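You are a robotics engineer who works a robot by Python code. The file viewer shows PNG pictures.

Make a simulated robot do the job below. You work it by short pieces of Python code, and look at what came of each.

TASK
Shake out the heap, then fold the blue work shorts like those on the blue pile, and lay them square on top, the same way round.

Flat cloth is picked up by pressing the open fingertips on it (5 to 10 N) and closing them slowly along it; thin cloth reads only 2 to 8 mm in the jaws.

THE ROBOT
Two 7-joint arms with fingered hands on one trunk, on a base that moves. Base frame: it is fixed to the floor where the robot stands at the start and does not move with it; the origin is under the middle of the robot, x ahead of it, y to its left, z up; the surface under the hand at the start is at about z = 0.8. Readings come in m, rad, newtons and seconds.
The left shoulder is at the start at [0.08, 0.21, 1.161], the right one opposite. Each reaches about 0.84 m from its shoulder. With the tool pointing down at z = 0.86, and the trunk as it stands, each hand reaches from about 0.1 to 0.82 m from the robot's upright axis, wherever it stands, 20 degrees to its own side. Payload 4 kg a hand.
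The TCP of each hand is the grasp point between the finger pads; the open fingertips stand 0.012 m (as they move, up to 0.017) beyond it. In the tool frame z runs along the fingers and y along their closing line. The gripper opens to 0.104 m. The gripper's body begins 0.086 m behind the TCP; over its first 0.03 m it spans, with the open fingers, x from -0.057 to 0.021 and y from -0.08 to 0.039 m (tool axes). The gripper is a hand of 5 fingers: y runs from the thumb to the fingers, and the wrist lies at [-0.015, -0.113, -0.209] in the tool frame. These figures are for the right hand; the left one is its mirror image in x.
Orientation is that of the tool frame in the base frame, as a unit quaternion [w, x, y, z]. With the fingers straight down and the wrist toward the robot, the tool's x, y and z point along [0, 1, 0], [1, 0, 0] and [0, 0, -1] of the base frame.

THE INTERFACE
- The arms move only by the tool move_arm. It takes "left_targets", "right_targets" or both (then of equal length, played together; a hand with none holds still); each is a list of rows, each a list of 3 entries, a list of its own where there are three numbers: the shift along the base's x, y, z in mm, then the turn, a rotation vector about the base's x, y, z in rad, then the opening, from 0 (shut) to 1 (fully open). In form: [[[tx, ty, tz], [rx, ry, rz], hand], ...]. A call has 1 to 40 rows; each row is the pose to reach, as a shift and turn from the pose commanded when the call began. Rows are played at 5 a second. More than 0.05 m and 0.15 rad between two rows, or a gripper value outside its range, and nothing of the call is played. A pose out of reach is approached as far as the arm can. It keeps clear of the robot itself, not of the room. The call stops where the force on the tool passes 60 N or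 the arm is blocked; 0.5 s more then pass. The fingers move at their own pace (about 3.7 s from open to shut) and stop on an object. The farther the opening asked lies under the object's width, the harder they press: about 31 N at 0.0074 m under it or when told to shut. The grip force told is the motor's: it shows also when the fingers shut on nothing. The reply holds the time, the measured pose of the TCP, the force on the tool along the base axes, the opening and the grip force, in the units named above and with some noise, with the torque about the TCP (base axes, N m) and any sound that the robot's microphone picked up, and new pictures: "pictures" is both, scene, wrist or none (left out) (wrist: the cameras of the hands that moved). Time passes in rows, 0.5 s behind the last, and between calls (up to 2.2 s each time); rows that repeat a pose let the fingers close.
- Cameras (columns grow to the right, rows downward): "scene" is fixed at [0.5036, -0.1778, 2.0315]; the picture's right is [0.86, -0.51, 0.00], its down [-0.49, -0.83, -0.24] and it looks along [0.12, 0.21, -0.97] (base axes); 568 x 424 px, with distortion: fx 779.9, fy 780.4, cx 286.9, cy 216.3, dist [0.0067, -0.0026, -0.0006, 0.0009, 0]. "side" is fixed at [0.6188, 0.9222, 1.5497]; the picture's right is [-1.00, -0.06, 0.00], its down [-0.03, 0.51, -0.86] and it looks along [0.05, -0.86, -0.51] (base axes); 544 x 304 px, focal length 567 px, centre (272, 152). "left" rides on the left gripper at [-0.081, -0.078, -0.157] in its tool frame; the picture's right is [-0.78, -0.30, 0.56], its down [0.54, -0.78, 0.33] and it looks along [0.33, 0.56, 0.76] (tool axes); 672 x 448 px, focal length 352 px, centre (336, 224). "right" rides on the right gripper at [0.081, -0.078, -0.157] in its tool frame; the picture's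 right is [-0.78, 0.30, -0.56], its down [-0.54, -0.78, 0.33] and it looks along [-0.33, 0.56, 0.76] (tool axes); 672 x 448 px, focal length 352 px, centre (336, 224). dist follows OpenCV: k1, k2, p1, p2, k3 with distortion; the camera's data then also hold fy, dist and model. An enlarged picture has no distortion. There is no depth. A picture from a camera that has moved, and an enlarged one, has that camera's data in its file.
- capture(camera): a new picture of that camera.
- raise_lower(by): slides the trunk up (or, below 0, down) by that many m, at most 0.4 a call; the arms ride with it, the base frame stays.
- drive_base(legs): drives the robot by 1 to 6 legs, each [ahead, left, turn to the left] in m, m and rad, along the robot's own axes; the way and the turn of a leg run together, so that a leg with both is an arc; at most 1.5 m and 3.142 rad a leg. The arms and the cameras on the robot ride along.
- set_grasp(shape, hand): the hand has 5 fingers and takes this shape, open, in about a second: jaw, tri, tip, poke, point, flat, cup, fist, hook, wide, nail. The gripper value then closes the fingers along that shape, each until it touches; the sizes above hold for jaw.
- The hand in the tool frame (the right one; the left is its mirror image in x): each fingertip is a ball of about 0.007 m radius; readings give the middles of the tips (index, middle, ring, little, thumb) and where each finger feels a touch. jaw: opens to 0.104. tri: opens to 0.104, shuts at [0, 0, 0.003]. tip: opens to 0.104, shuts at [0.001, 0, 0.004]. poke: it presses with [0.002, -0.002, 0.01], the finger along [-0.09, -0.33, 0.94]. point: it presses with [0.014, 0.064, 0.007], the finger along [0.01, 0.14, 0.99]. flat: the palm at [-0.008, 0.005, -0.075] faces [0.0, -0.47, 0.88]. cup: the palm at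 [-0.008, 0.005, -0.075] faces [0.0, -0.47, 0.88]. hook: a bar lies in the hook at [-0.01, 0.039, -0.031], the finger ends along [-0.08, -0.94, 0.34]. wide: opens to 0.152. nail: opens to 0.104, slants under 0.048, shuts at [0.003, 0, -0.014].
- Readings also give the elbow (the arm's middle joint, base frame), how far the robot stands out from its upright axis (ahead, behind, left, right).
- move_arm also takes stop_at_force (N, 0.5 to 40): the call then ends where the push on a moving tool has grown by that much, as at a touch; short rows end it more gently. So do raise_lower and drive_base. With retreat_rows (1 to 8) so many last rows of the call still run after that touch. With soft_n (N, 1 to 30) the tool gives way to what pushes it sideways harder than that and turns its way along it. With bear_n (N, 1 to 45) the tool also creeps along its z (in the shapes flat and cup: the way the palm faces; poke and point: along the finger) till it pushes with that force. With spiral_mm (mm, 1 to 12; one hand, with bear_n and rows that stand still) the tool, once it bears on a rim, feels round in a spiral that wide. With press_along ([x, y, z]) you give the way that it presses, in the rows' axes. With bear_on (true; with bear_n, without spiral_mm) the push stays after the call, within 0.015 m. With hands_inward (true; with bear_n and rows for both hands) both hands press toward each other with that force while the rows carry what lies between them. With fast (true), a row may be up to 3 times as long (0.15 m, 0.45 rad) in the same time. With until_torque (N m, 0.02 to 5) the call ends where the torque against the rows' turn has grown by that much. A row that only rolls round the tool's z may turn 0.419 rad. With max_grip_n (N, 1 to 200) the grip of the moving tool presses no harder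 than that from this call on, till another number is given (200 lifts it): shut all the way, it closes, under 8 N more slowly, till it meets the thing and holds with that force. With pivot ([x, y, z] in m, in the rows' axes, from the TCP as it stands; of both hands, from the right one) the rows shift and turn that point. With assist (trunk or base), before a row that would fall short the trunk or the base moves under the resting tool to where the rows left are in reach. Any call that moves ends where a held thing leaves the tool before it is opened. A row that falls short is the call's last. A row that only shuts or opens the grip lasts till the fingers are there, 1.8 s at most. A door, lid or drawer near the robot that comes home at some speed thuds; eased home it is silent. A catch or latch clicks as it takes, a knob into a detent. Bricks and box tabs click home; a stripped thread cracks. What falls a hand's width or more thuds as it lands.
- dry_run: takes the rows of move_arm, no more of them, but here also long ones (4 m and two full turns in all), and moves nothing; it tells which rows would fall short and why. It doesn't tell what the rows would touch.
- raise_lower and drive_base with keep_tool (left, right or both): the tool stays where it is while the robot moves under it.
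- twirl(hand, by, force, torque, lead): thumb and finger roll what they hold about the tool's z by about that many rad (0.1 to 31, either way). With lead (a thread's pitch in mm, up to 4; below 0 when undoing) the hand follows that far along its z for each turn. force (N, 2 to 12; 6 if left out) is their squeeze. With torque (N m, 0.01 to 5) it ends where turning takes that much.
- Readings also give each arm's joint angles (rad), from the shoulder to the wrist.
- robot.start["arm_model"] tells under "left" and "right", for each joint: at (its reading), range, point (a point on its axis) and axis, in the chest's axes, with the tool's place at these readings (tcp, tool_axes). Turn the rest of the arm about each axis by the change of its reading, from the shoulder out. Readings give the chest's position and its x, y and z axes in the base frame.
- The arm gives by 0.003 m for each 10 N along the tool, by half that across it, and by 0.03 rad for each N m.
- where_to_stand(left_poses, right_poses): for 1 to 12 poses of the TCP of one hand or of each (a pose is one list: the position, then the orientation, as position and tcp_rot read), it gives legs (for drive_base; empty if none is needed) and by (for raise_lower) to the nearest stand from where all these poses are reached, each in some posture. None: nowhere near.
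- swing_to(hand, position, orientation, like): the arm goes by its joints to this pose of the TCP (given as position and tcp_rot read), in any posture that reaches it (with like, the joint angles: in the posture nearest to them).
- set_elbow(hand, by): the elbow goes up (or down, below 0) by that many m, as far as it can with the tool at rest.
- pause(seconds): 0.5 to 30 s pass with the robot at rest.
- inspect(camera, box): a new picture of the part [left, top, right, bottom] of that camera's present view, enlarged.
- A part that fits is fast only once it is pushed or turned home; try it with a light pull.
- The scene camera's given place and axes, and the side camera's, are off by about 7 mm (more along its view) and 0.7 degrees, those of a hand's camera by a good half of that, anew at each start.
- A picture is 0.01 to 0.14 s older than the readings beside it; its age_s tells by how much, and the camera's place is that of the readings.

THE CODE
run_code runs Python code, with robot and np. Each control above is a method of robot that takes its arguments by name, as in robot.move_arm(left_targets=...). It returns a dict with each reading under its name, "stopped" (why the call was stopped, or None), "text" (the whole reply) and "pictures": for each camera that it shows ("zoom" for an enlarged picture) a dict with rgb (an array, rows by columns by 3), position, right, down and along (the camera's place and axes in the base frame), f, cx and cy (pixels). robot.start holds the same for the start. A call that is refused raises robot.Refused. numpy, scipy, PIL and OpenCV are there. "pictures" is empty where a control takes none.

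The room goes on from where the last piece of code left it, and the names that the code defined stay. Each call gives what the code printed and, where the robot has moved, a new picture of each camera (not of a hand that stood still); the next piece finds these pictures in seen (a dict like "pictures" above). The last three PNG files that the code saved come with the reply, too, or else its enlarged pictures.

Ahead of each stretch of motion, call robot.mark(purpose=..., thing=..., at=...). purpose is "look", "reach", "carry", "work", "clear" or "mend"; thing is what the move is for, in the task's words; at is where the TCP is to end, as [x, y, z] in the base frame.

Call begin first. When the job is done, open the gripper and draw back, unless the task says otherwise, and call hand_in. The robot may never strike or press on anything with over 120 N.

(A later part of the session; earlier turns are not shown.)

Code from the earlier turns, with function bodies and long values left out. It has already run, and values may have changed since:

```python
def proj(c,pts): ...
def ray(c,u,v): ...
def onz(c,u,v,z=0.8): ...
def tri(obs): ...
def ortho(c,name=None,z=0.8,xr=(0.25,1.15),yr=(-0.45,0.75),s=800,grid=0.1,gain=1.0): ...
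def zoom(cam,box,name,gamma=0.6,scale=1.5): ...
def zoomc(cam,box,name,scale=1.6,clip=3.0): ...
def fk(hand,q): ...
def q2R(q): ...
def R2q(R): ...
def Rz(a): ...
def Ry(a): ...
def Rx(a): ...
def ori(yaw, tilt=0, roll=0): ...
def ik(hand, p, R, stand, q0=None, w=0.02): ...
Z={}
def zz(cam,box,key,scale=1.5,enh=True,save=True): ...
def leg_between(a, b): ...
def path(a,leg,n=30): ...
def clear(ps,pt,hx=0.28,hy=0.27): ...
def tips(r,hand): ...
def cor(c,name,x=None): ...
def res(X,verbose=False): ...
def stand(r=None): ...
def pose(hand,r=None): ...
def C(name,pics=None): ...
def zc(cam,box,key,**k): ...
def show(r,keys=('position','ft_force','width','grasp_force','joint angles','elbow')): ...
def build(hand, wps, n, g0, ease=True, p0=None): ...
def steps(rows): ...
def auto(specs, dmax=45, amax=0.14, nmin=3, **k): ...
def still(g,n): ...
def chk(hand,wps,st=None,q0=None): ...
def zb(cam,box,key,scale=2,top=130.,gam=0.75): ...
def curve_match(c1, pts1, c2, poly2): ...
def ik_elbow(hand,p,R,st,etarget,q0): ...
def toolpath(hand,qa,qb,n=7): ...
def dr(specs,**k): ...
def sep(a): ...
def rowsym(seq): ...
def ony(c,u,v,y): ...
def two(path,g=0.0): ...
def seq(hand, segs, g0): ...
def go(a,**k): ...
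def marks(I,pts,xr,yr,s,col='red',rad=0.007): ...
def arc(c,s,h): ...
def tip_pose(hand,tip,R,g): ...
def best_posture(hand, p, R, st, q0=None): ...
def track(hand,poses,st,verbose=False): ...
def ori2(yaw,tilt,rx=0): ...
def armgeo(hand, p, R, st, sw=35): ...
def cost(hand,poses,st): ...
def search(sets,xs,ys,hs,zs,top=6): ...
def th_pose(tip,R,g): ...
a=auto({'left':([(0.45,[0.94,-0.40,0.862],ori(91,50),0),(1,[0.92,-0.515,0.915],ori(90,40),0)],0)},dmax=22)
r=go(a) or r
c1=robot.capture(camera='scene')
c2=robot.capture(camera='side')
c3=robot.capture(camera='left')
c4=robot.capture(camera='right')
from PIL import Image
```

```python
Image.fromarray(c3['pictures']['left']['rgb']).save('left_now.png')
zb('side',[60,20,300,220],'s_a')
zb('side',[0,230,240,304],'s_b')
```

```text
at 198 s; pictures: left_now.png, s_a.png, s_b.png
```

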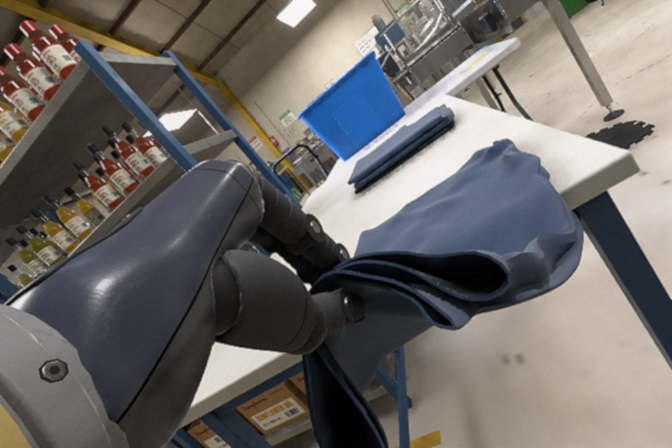

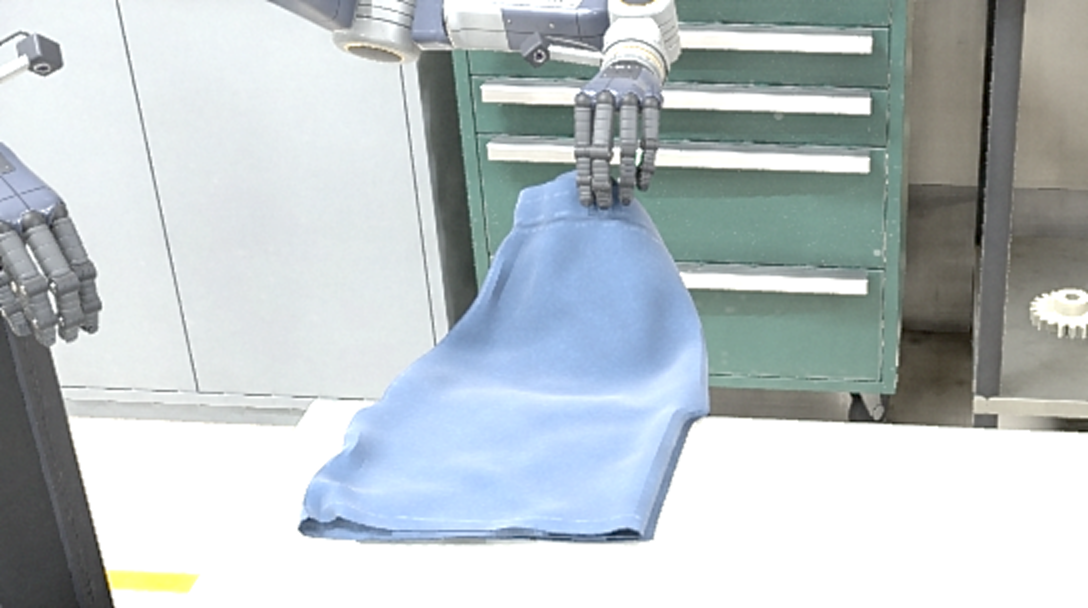

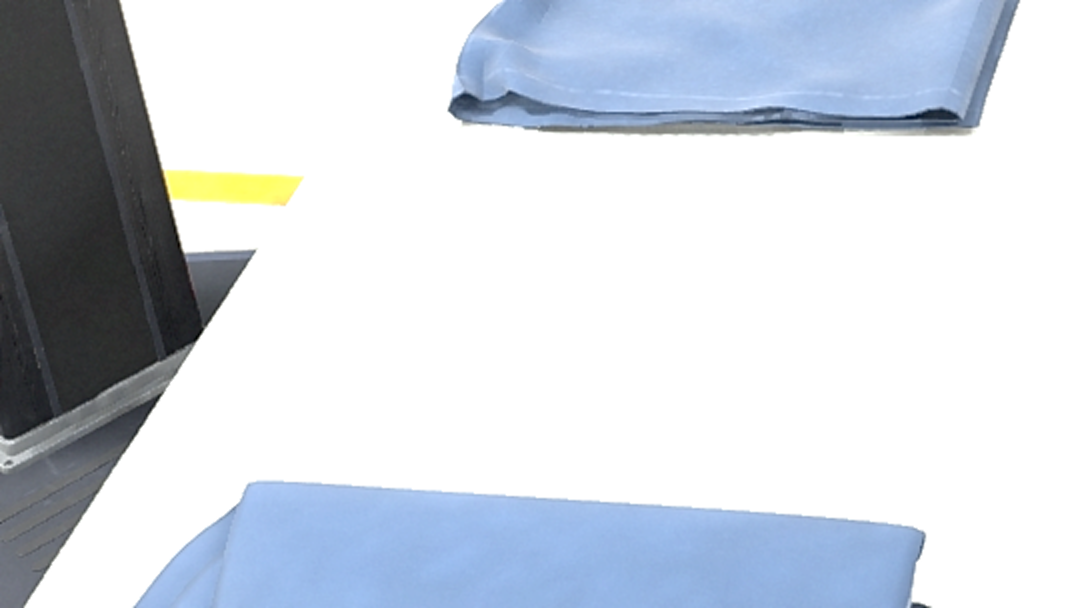

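```python
for T in [-10,-18,-25,-32]:
    w=[(0.12,[0.908,-0.545,0.918],ori(90,40),0),(0.35,[0.905,-0.47,1.0],ori(90,20),0),(0.6,[0.903,-0.33,1.03],ori(90,5),0),(0.82,[0.90,-0.19,0.95],ori(90,T*0.6),0),(1,[0.898,-0.135,0.84],ori(90,T),0)]
    print(T); a=dr({'left':(w,0)})
    chk('left',w[-2:])
print(robot.start['arm_model']['left'])
```

```text
-10
21 ['every row is in reach']
left [ 0.9  -0.19  0.95] q [ 0.459  1.597 -1.559  0.889  1.86  -1.129 -0.555] err 0.000 0.000 elbow [ 1.01  -0.554  1.162] wrist [ 0.885 -0.281  1.17 ]
left [ 0.898 -0.135  0.84 ] q [ 0.139  1.417 -1.595  0.44   1.835 -1.053 -0.724] err 0.000 0.000 elbow [ 1.039 -0.464  1.109] wrist [ 0.883 -0.21   1.066]
-18
21 ['every row is in reach']
left [ 0.9  -0.19  0.95] q [ 0.39   1.621 -1.585  0.808  1.851 -1.202 -0.55 ] err 0.000 0.000 elbow [ 1.014 -0.534  1.169] wrist [ 0.885 -0.262  1.177]
left [ 0.898 -0.135  0.84 ] q [-0.071  1.437 -1.608  0.106  1.833 -1.199 -0.81 ] err 0.000 0.001 elbow [ 1.071 -0.41   1.115] wrist [ 0.883 -0.178  1.074]
-25
21 ['left hand would fall short: row 20, 21 (row 20: joint 4 at its end (1 is at the shoulder); short by 0.01 m and 0.017 rad; no clear posture reaches the last pose from here; it does with the base 0.1 m ahead and 0.0 to the left; it does with the tool turned by [0.0, 0.471, -0.227] rad about the base axes; with assist the robot looks for a place from which the rows are in reach)']
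left [ 0.9  -0.19  0.95] q [ 0.325  1.638 -1.61   0.727  1.844 -1.267 -0.554] err 0.000 0.000 elbow [ 1.018 -0.515  1.175] wrist [ 0.885 -0.245  1.181]
left [ 0.898 -0.135  0.84 ] q [-0.126  1.445 -1.658  0.065  1.794 -1.243 -0.768] err 0.008 0.046 elbow [ 1.081 -0.397  1.118] wrist [ 0.896 -0.163  1.078]
-32
21 ['left hand would fall short: row 19, 20, 21 (row 19: joint 4 at its end (1 is at the shoulder); short by 0.016 m and 0.035 rad; no clear posture reaches the last pose from here; it does with the base 0.1 m ahead and 0.0 to the left; it does with the tool turned by [0.367, 0.314, -0.192] rad about the base axes; with assist the robot looks for a place from which the rows are in reach)']
left [ 0.9  -0.19  0.95] q [ 0.254  1.65  -1.639  0.633  1.837 -1.333 -0.567] err 0.000 0.000 elbow [ 1.025 -0.495  1.179] wrist [ 0.885 -0.228  1.185]
left [ 0.898 -0.135  0.84 ] q [-0.158  1.45  -1.71   0.065  1.758 -1.281 -0.718] err 0.017 0.098 elbow [ 1.087 -0.389  1.121] wrist [ 0.91 -0.15  1.08]
{'at': [-0.55065, 1.39469, 1.02468, 1.63101, -0.87144, -1.70379, -0.80111], 'range': [[-1.8675, 1.8675], [-1.15192, 2.16421], [-2.56563, 2.56563], [0.03491, 2.56563], [-2.86234, 2.86234], [-2.00713, 2.00713], [-3.00197, 3.00197]], 'point': [[0.0765, 0.211, 0.0701], [0.0767, 0.211, 0.0001], [0.1522, 0.1646, -0.0154], [0.318, 0.0427, -0.0618], [0.3459, 0.1204, -0.0089], [0.4422, 0.2655, 0.0975], [0.4844, 0.2653, 0.0417]], 'axis': [[-0.0029, 0.0008, 1.0], [-0.5233, -0.8522, -0.0008], [-0.8395, 0.5153, 0.1723], [-0.1466, -0.5202, 0.8414], [-0.4717, -0.7109, -0.5217], [0.571, -0.6971, 0.4336], [-0.6034, 0.0017, 0.7974]], 'slides': [False, False, False, False, False, False, False], 'tcp': [0.556, 0.2501, -0.1115], 'tool_axes': [[0.0024, 1.0, -0.0003], [1.0, -0.0024, 0.002], [0.002, -0.0004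, -1.0]]}
at 198 s; pictures: scene, side
```

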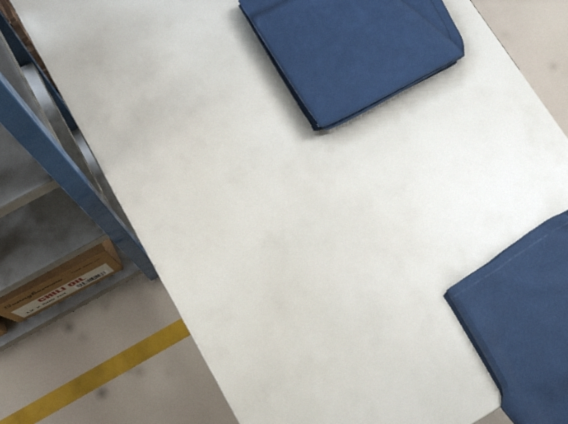

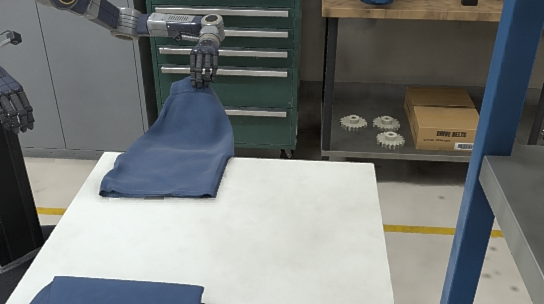

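```python
robot.mark(purpose='work',thing='blue work shorts: fold the waist over the legs',at=[0.898,-0.135,0.84])
rows=seq('left',[('move',[(1,[0.909,-0.545,0.918],ori(90,40),0)],3),
                 ('move',[(0.45,[0.907,-0.475,0.995],ori(90,22),0),(1,[0.903,-0.335,1.03],ori(90,4),0)],9)],0)
print(steps(rows))
r=go({'left_targets':rows}) or r
zb('side',[60,0,300,220],'s_a')
ortho(C('scene'),'o.png',z=0.805,xr=(0.7,1.2),yr=(-0.45,0.0),s=1400,grid=0.05,gain=1.5)
```

```text
(np.float64(33.786339448634656), np.float64(0.0886942964231269))
left_targets 12 rows, max step [33.786  0.089]
t 201.0 stopped None chest [1.4961, -0.4657, 1.1534]
left position=[0.9033, -0.334, 1.0299] ft_force=[-1.1, -0.3, -1.9] width=0.0 grasp_force=30.6 joint angles=[1.028, 1.691, -1.435, 1.347, 2.077, -1.14, -0.658] elbow=[1.041, -0.72, 1.187]
right position=[1.2698, -0.1921, 0.9496] ft_force=[-1.2, -1.5, -0.7] width=0.0562 grasp_force=0.1 joint angles=[0.475, 1.613, -1.693, 2.464, 0.749, -1.792, 1.944] elbow=[1.446, 0.027, 1.169]
  | left joints allow a turn about the tool's z of: [1.222, -0.175]
at 201 s; pictures: scene, left, side, s_a.png, o.png
```

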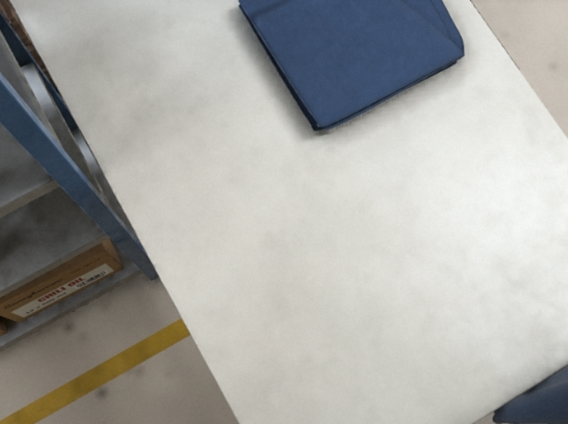

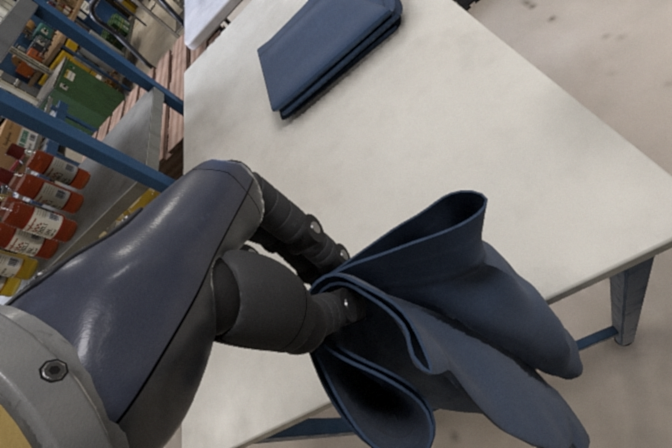

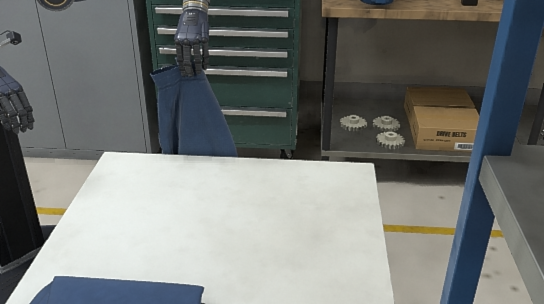

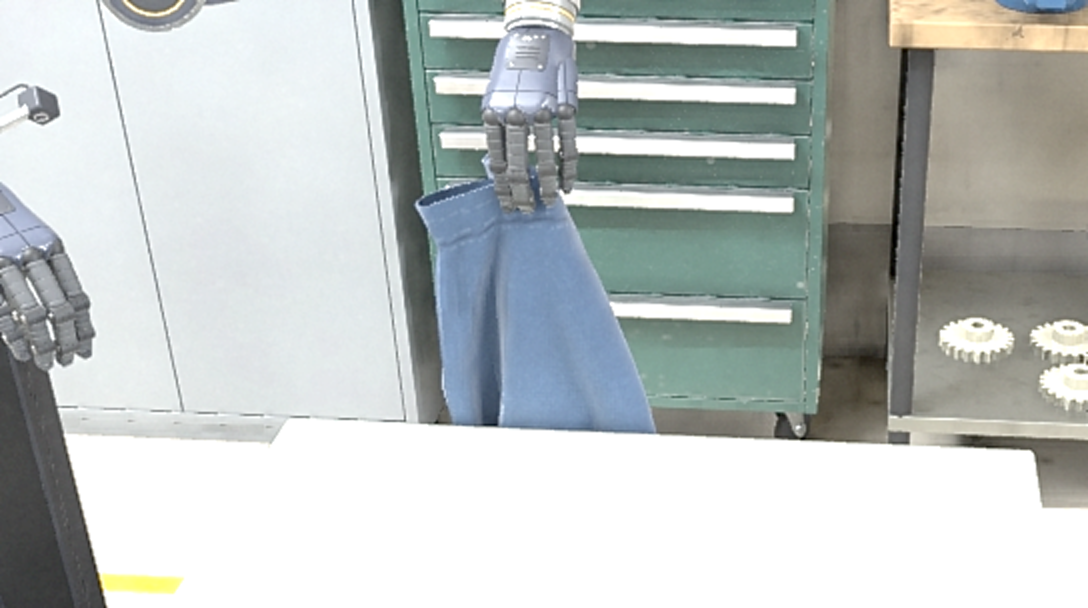

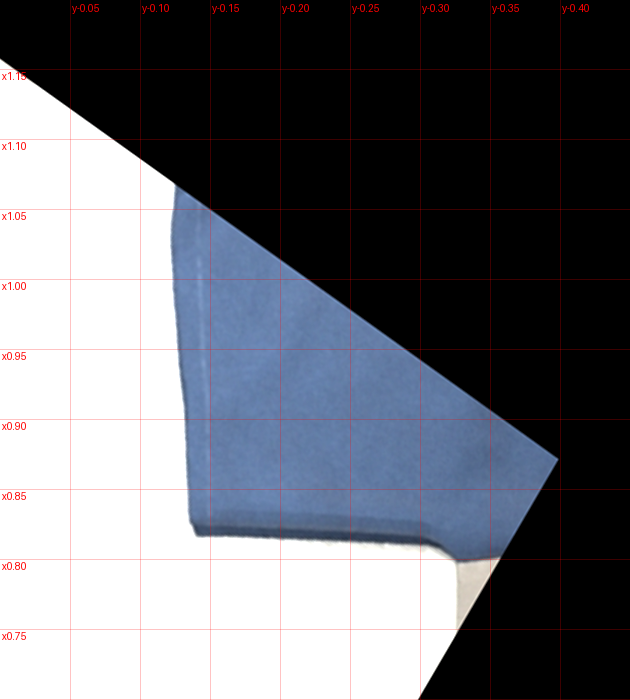

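```python
for T in [10,25,35]:
    w=[(0.42,[0.91,-0.325,1.22],ori(90,T*0.7),0),(0.62,[0.915,-0.22,1.295],ori(90,T),0),(1,[0.92,0.03,1.30],ori(90,T),0)]
    print(T); a=dr({'left':(w,0)},dmax=48)
    chk('left',w)
zb('left',[280,150,640,448],'l_a',top=110)
zb('side',[120,40,280,180],'s_a')
print(r['left_joint angles'], stand())
```

```text
10
21 ["left hand would fall short: row 13, 14, 15, 16, 17, 18, 19, 20, 21 (row 13: the arm would meet the robot's body; short by 0.01 m and 0.0 rad; no clear posture reaches the last pose from here; it does with the base 0.1 m ahead and 0.0 to the left and the trunk moved by 0.15; with assist the robot looks for a place from which the rows are in reach)"]
left [ 0.91  -0.325  1.22 ] q [ 0.915  2.006 -1.233  1.019  2.263 -1.444 -0.597] err 0.000 0.000 elbow [ 1.049 -0.681  1.274] wrist [ 0.895 -0.463  1.414]
left [ 0.915 -0.22   1.295] q [ 0.465  2.134 -1.299  0.536  2.186 -1.526 -0.589] err 0.000 0.000 elbow [ 1.053 -0.562  1.31 ] wrist [ 0.9   -0.368  1.481]
left [0.92 0.03 1.3 ] q [-0.189  2.047 -1.475  0.065  1.981 -1.122 -0.598] err 0.045 0.256 elbow [ 1.114 -0.404  1.29 ] wrist [ 0.966 -0.183  1.431]
25
21 ["left hand would fall short: row 17, 18, 19, 20, 21 (row 17: the arm would meet the robot's body; short by 0.021 m and 0.0 rad; the last pose is in reach with the trunk moved by 0.2 m; with assist the robot looks for a place from which the rows are in reach)"]
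left [ 0.91  -0.325  1.22 ] q [ 1.021  1.896 -1.15   1.144  2.291 -1.305 -0.618] err 0.000 0.000 elbow [ 1.048 -0.711  1.242] wrist [ 0.895 -0.496  1.385]
left [ 0.915 -0.22   1.295] q [ 0.709  2.01  -1.168  0.868  2.281 -1.23  -0.561] err 0.000 0.000 elbow [ 1.035 -0.625  1.274] wrist [ 0.9   -0.411  1.437]
left [0.92 0.03 1.3 ] q [-0.146  2.006 -1.365  0.065  2.073 -1.024 -0.701] err 0.025 0.137 elbow [ 1.102 -0.408  1.277] wrist [ 0.941 -0.192  1.411]
35
21 ["left hand would fall short: row 20, 21 (row 20: the arm would meet the robot's body; short by 0.027 m and 0.0 rad; the last pose is in reach with the trunk moved by 0.1 m; with assist the robot looks for a place from which the rows are in reach)"]
left [ 0.91  -0.325  1.22 ] q [ 1.074  1.811 -1.103  1.218  2.304 -1.218 -0.642] err 0.000 0.000 elbow [ 1.049 -0.727  1.216] wrist [ 0.895 -0.515  1.363]
left [ 0.915 -0.22   1.295] q [ 0.806  1.895 -1.094  1.031  2.301 -1.056 -0.583] err 0.000 0.000 elbow [ 1.028 -0.653  1.241] wrist [ 0.9   -0.433  1.401]
left [0.92 0.03 1.3 ] q [-0.119  1.968 -1.259  0.065  2.133 -0.963 -0.807] err 0.012 0.066 elbow [ 1.093 -0.41   1.265] wrist [ 0.924 -0.196  1.392]
[1.028, 1.691, -1.435, 1.347, 2.077, -1.14, -0.658] (1.4961, -0.4657, np.float64(143.12485722367967), 1.1534)
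at 204 s; pictures: scene, side, l_a.png, s_a.png
```

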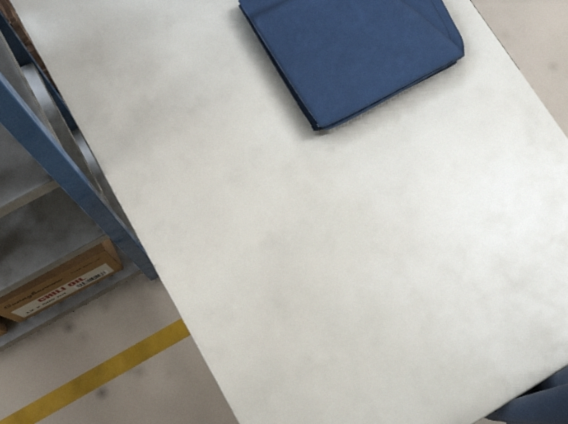

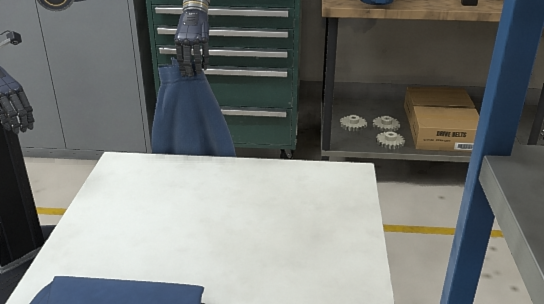

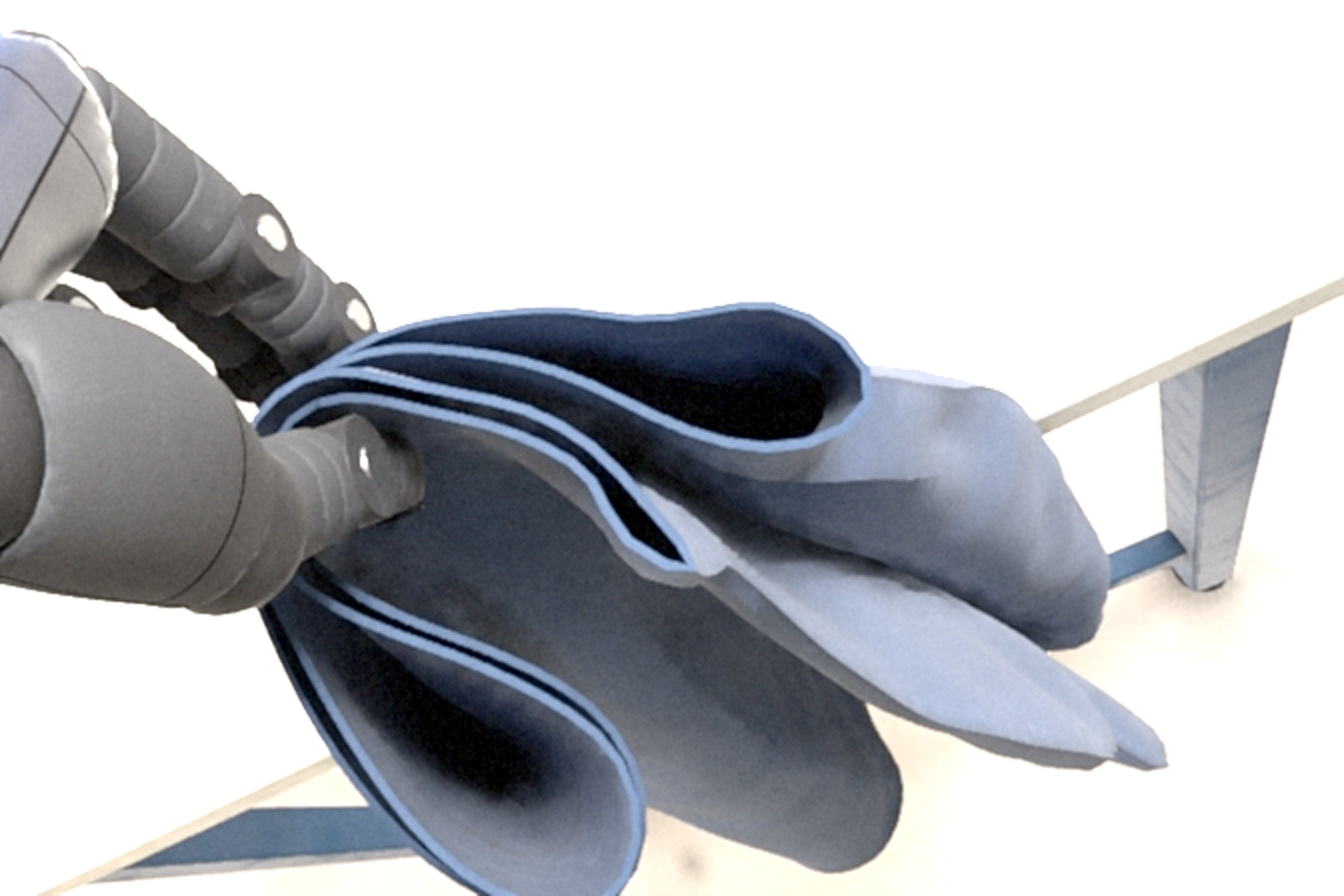

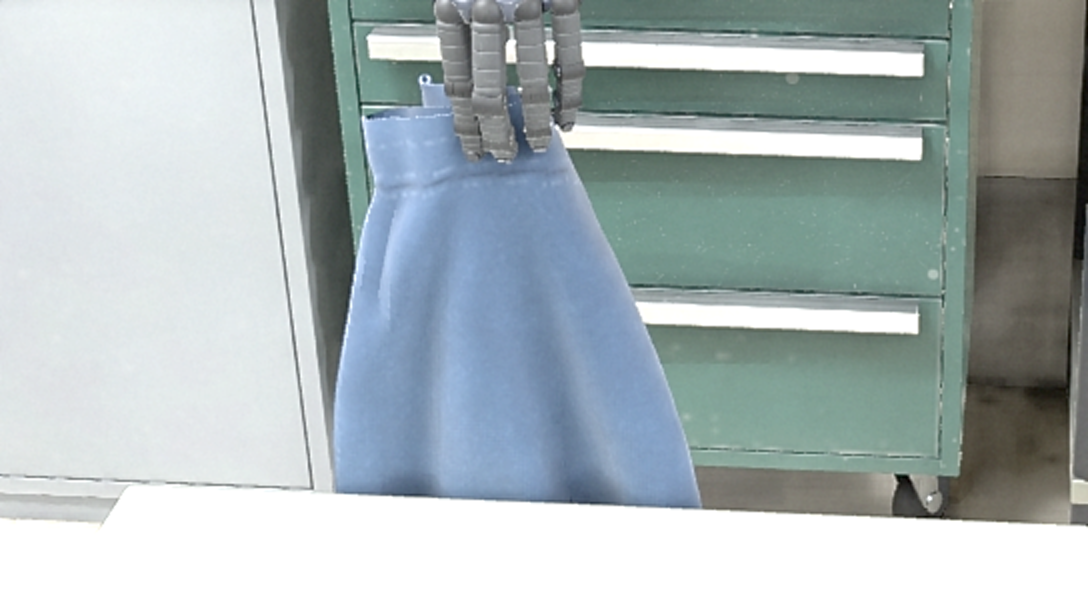

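```python
c=Z['l_a']; print({k:(v.shape if hasattr(v,'shape') and v.size>9 else v) for k,v in c.items()})
def oz(c,u,v,z): return onz(c,u/2,v/2,z)
for nm,(u,v),z in [('A end',(865,385),1.058),('B end',(695,565),1.058),('fold end',(620,860),1.055),('apex',(290,410),1.065),('A hem',(1100,630),0.62),('B hem',(1165,765),0.60),('B hem2',(1110,760),0.65),('inner',(880,850),0.62)]:
    print(nm,oz(c,u,v,z))
```

```text
{'position': array([ 0.986, -0.428,  1.185]), 'right': array([ 0.774, -0.259, -0.577]), 'down': array([-0.54 , -0.746, -0.389]), 'along': array([-0.33 ,  0.613, -0.718]), 'f': 1059.8, 'cx': 333.8, 'cy': 222.4, 'age_s': 0.054, 'rgb': (896, 1344, 3), 'raw': (448, 672, 3)}
A end [ 0.945 -0.326  1.058]
B end [ 0.926 -0.331  1.058]
fold end [ 0.91  -0.349  1.055]
apex [ 0.895 -0.295  1.065]
A hem [ 0.843 -0.106  0.62 ]
B hem [ 0.838 -0.146  0.6  ]
B hem2 [ 0.837 -0.16   0.65 ]
inner [ 0.749 -0.132  0.62 ]
at 204 s; pictures: none, as the robot has not moved
```

```python
for nm,(u,v),z in [('A end',(865,385),1.058),('B end',(695,565),1.058),('fold end',(620,860),1.055),('fold end2',(640,800),1.055),('apex',(290,410),1.065),('A hem',(1100,630),0.62),('B hem',(1165,765),0.60),('B hem2',(1110,760),0.65),('inner',(880,850),0.62)]:
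    print(nm,onz(c,u,v,z))
```

```text
A end [ 0.983 -0.384  1.058]
B end [ 0.956 -0.393  1.058]
fold end [ 0.933 -0.417  1.055]
fold end2 [ 0.938 -0.412  1.055]
apex [ 0.914 -0.35   1.065]
A hem [ 0.995 -0.367  0.62 ]
B hem [ 0.986 -0.416  0.6  ]
B hem2 [ 0.971 -0.41   0.65 ]
inner [ 0.872 -0.411  0.62 ]
at 204 s; pictures: none, as the robot has not moved
```

```python
cs=Z['s_a']
for nm,(u,v) in [('right bound',(700,505)),('left bound',(335,490)),('waist R',(560,135)),('waist A',(365,118)),('waist B',(425,78))]:
    print(nm,ony(cs,u,v,-0.36))
zb('scene',[448,324,568,424],'sc_a',top=120)
zb('right',[0,0,260,260],'r_a',top=130)
zb('left',[230,230,560,448],'l_b',top=110)
```

```text
right bound [ 0.798 -0.36   0.782]
left bound [ 1.023 -0.36   0.784]
waist R [ 0.87  -0.36   1.021]
waist A [ 0.98  -0.36   1.028]
waist B [ 0.943 -0.36   1.053]
at 206 s; pictures: sc_a.png, r_a.png, l_b.png
```

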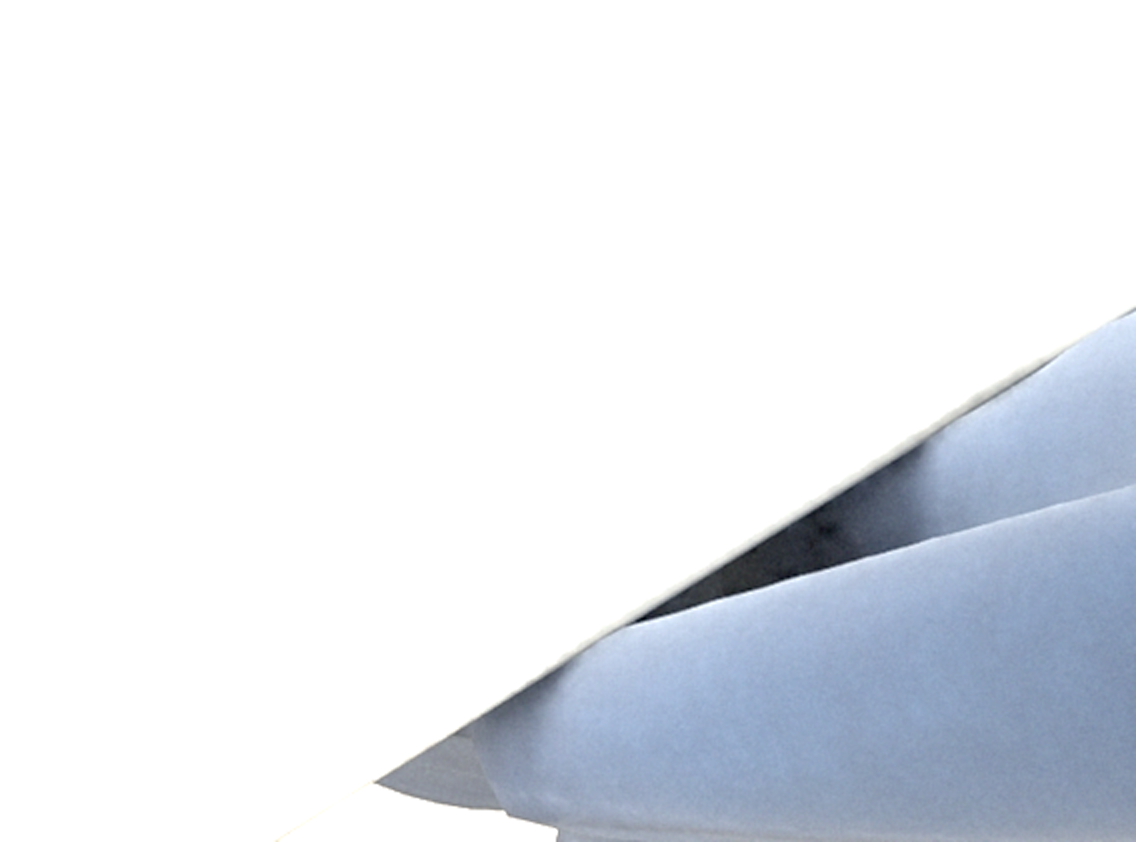

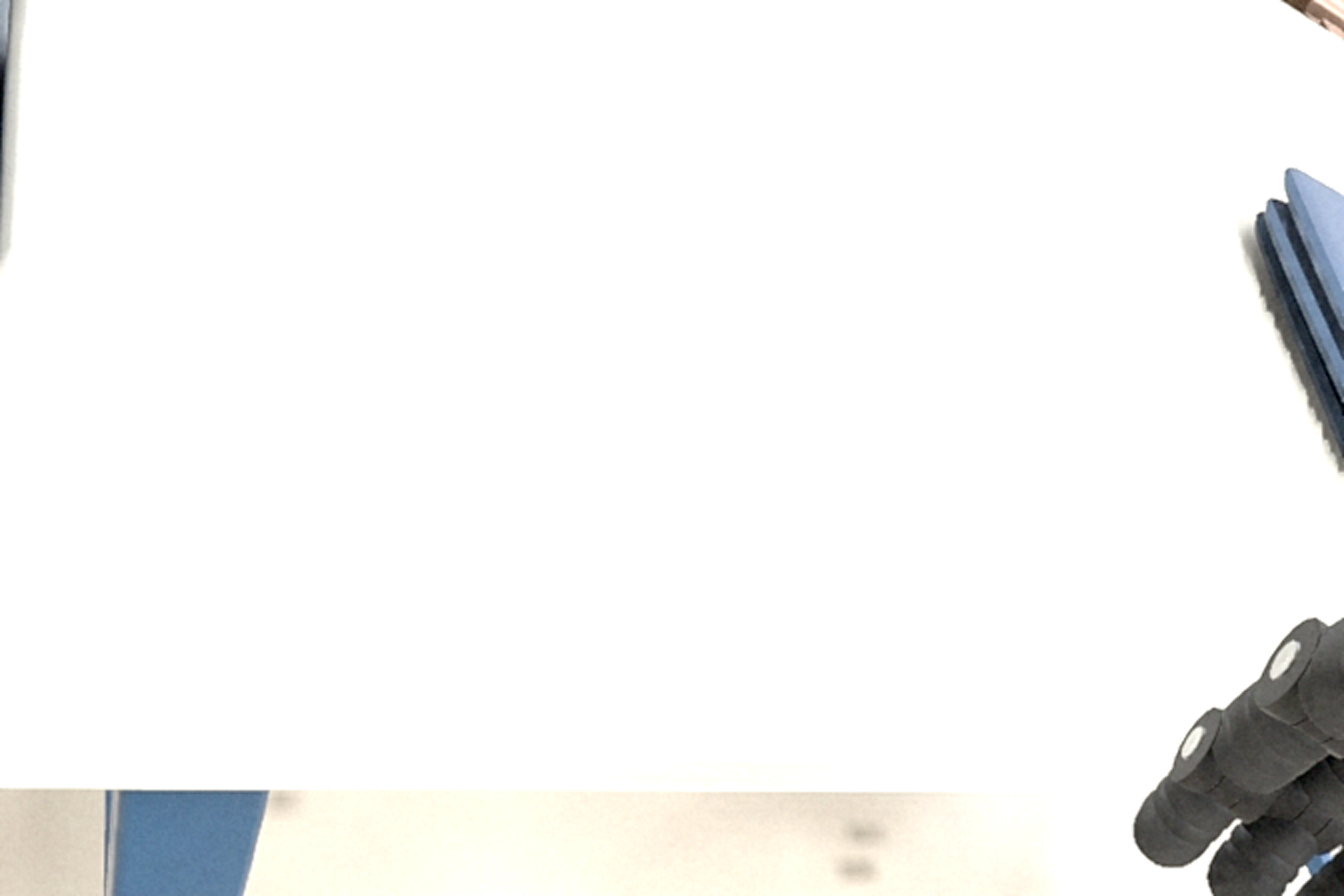

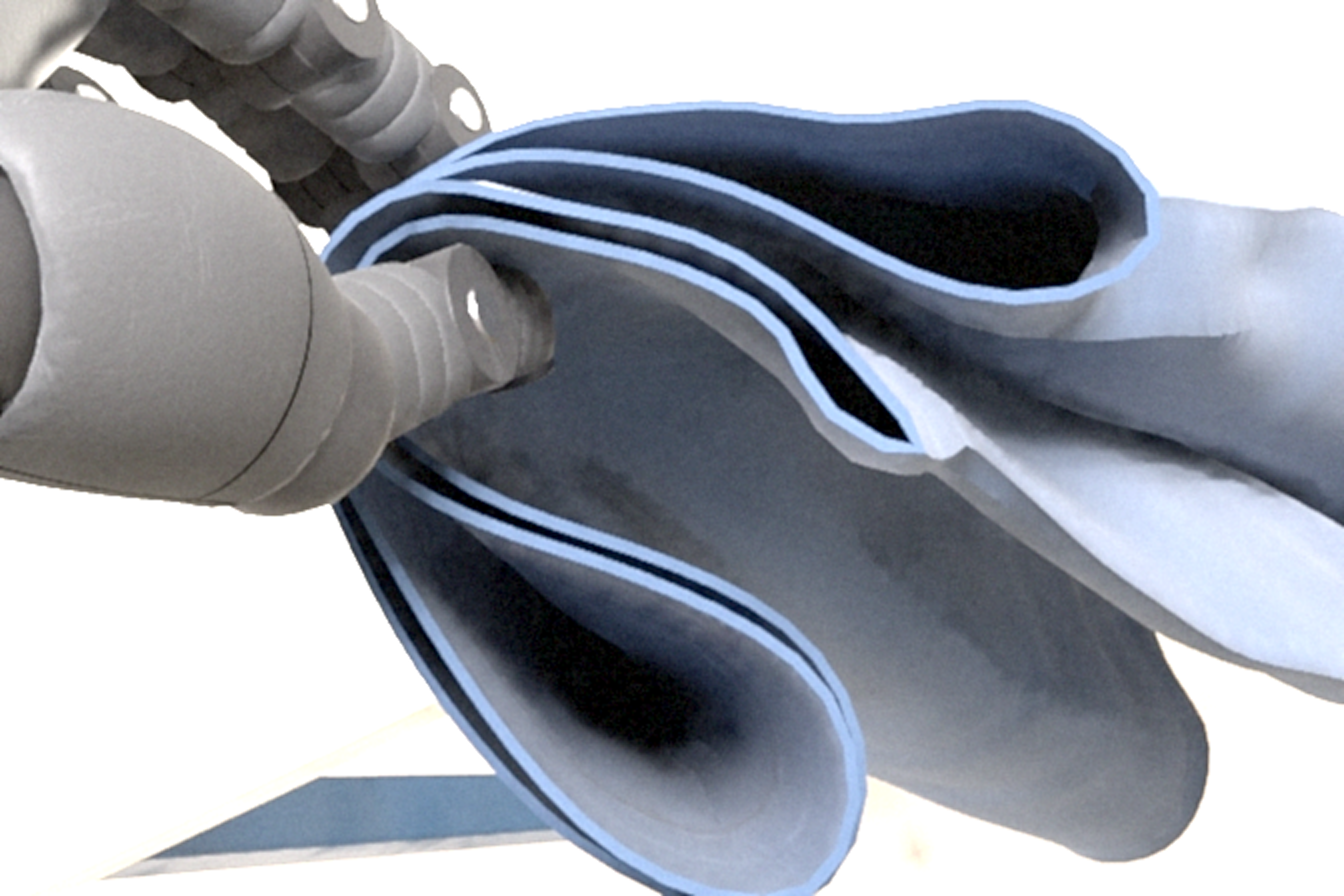

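```python
robot.mark(purpose='mend',thing='blue work shorts: lift them back over the table',at=[0.915,0.03,1.29])
r=robot.raise_lower(by=0.14); show(r)
p,R=pose('left'); print(p)
w=[(0.3,[0.907,-0.315,1.275],ori(90,14),0),(0.5,[0.91,-0.22,1.30],ori(90,20),0),(1,[0.915,0.03,1.295],ori(90,25),0)]
a=dr({'left':(w,0)},dmax=36)
r=go(a) or r
```

```text
t 208.1 stopped None chest [1.4955, -0.4657, 1.2926]
left position=[0.9025, -0.334, 1.1695] ft_force=[-0.1, 0.9, -1.8] width=0.0 grasp_force=30.5 joint angles=[1.03, 1.691, -1.433, 1.347, 2.079, -1.14, -0.66] elbow=[1.042, -0.72, 1.326]
right position=[1.2696, -0.1916, 1.0892] ft_force=[-0.8, -1.0, -1.6] width=0.0562 grasp_force=0.2 joint angles=[0.478, 1.609, -1.688, 2.464, 0.749, -1.792, 1.937] elbow=[1.447, 0.027, 1.307]
[ 0.902 -0.334  1.169]
20 ['left hand would fall short: row 20 (row 20: joint 4 at its end (1 is at the shoulder); short by 0.009 m and 0.0 rad; the last pose is in reach with the trunk moved by 0.05 m; with assist the robot looks for a place from which the rows are in reach)']
left_targets 20 rows, max step [35.879  0.036]
NOT RUN: left hand would fall short: row 20 (row 20: joint 4 at its end (1 is at the shoulder); short by 0.009 m and 0.0 rad; the last pose is in reach with the trunk moved by 0.05 m; with assist the robot looks for a place from which the rows are in reach)
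at 208 s; pictures: scene, right, left, side
```

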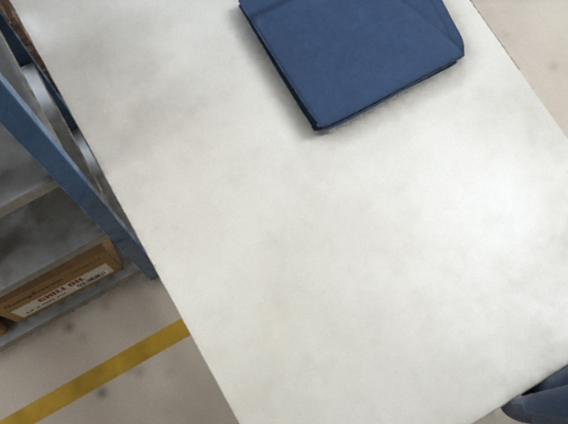

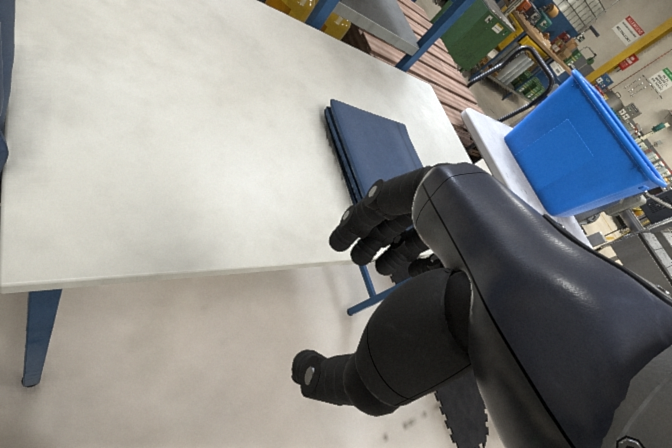

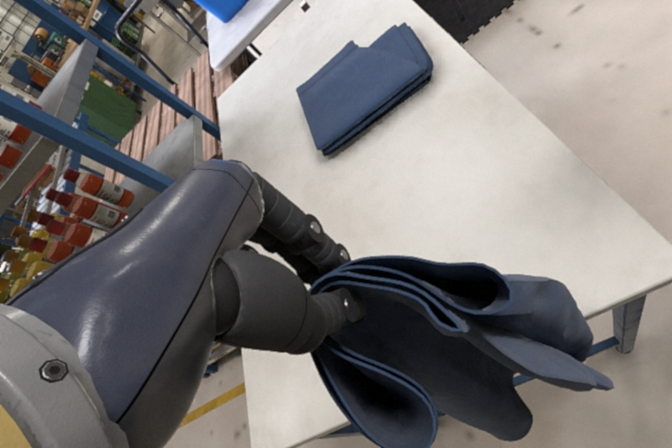

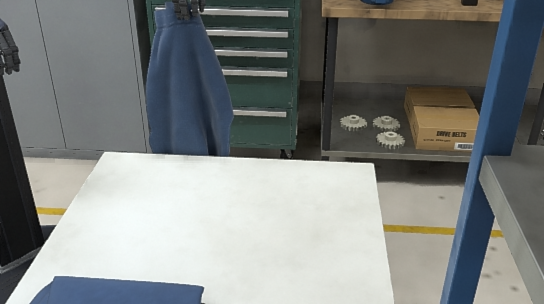

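```python
w=[(0.3,[0.907,-0.315,1.275],ori(90,14),0),(0.5,[0.91,-0.22,1.30],ori(90,22),0),(1,[0.92,0.015,1.29],ori(90,30),0)]
a=dr({'left':(w,0)},dmax=36)
r=go(a) or r
if True:
    zb('side',[20,0,320,260],'s_a')
```

```text
21 ['every row is in reach']
left_targets 21 rows, max step [35.235  0.046]
t 214.4 stopped None chest [1.4959, -0.464, 1.2938]
left position=[0.9208, 0.0158, 1.2901] ft_force=[-2.0, 0.4, -4.8] width=0.0 grasp_force=31.1 joint angles=[0.066, 1.724, -1.265, 0.429, 2.068, -0.871, -0.756] elbow=[1.049, -0.443, 1.334]
right position=[1.2705, -0.1905, 1.0896] ft_force=[-0.7, -0.9, -0.7] width=0.0562 grasp_force=0.1 joint angles=[0.476, 1.609, -1.693, 2.468, 0.745, -1.796, 1.943] elbow=[1.446, 0.027, 1.308]
  | left joints allow a turn about the tool's z of: [0.175, -0.873]
at 215 s; pictures: scene, left, side, s_a.png
```

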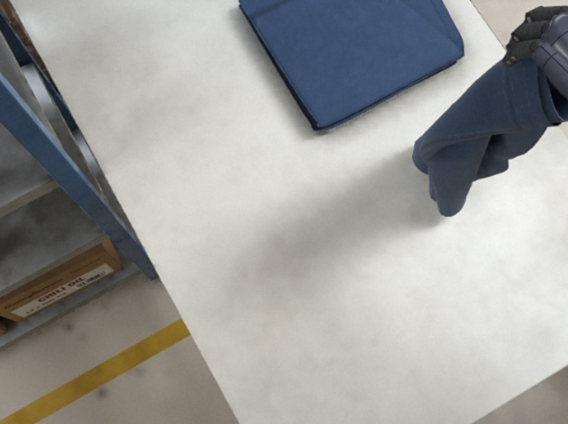

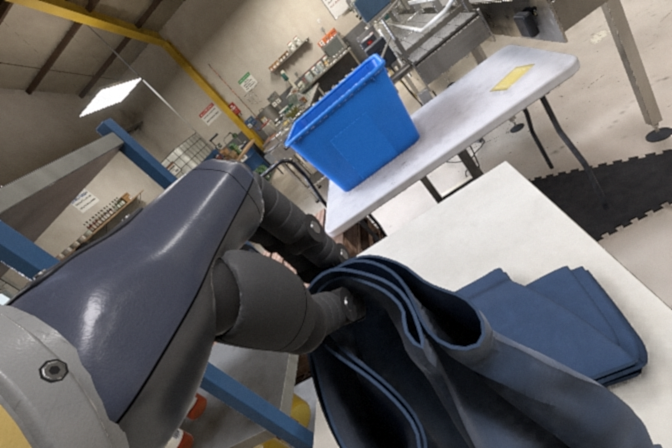

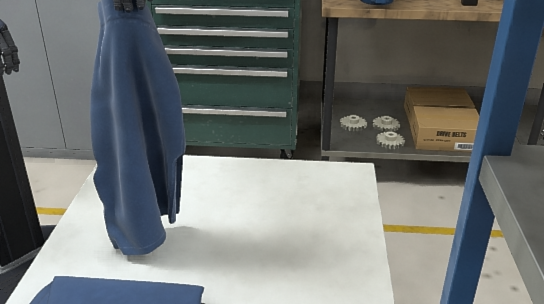

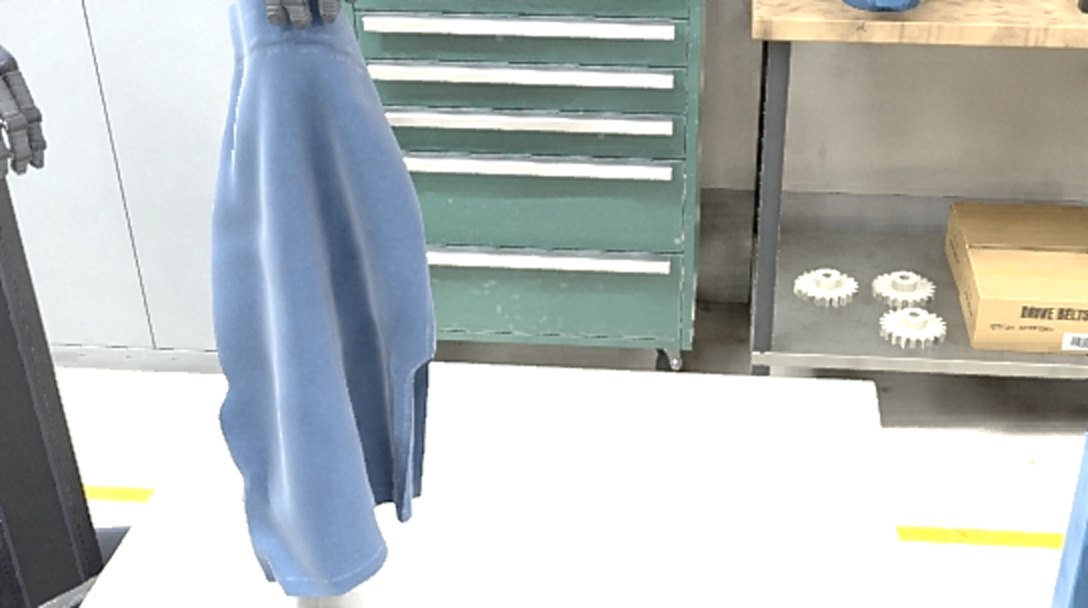

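```python
zb('scene',[380,0,568,230],'sc_a',top=120)
zb('side',[60,130,220,270],'s_a')
c=robot.capture(camera='right'); Image.fromarray(c['pictures']['right']['rgb']).resize((1344,896),Image.BICUBIC).save('r_now.png'); CR=cor(c['pictures']['right'],'right')
```

```text
at 217 s; pictures: sc_a.png, s_a.png, r_now.png
```

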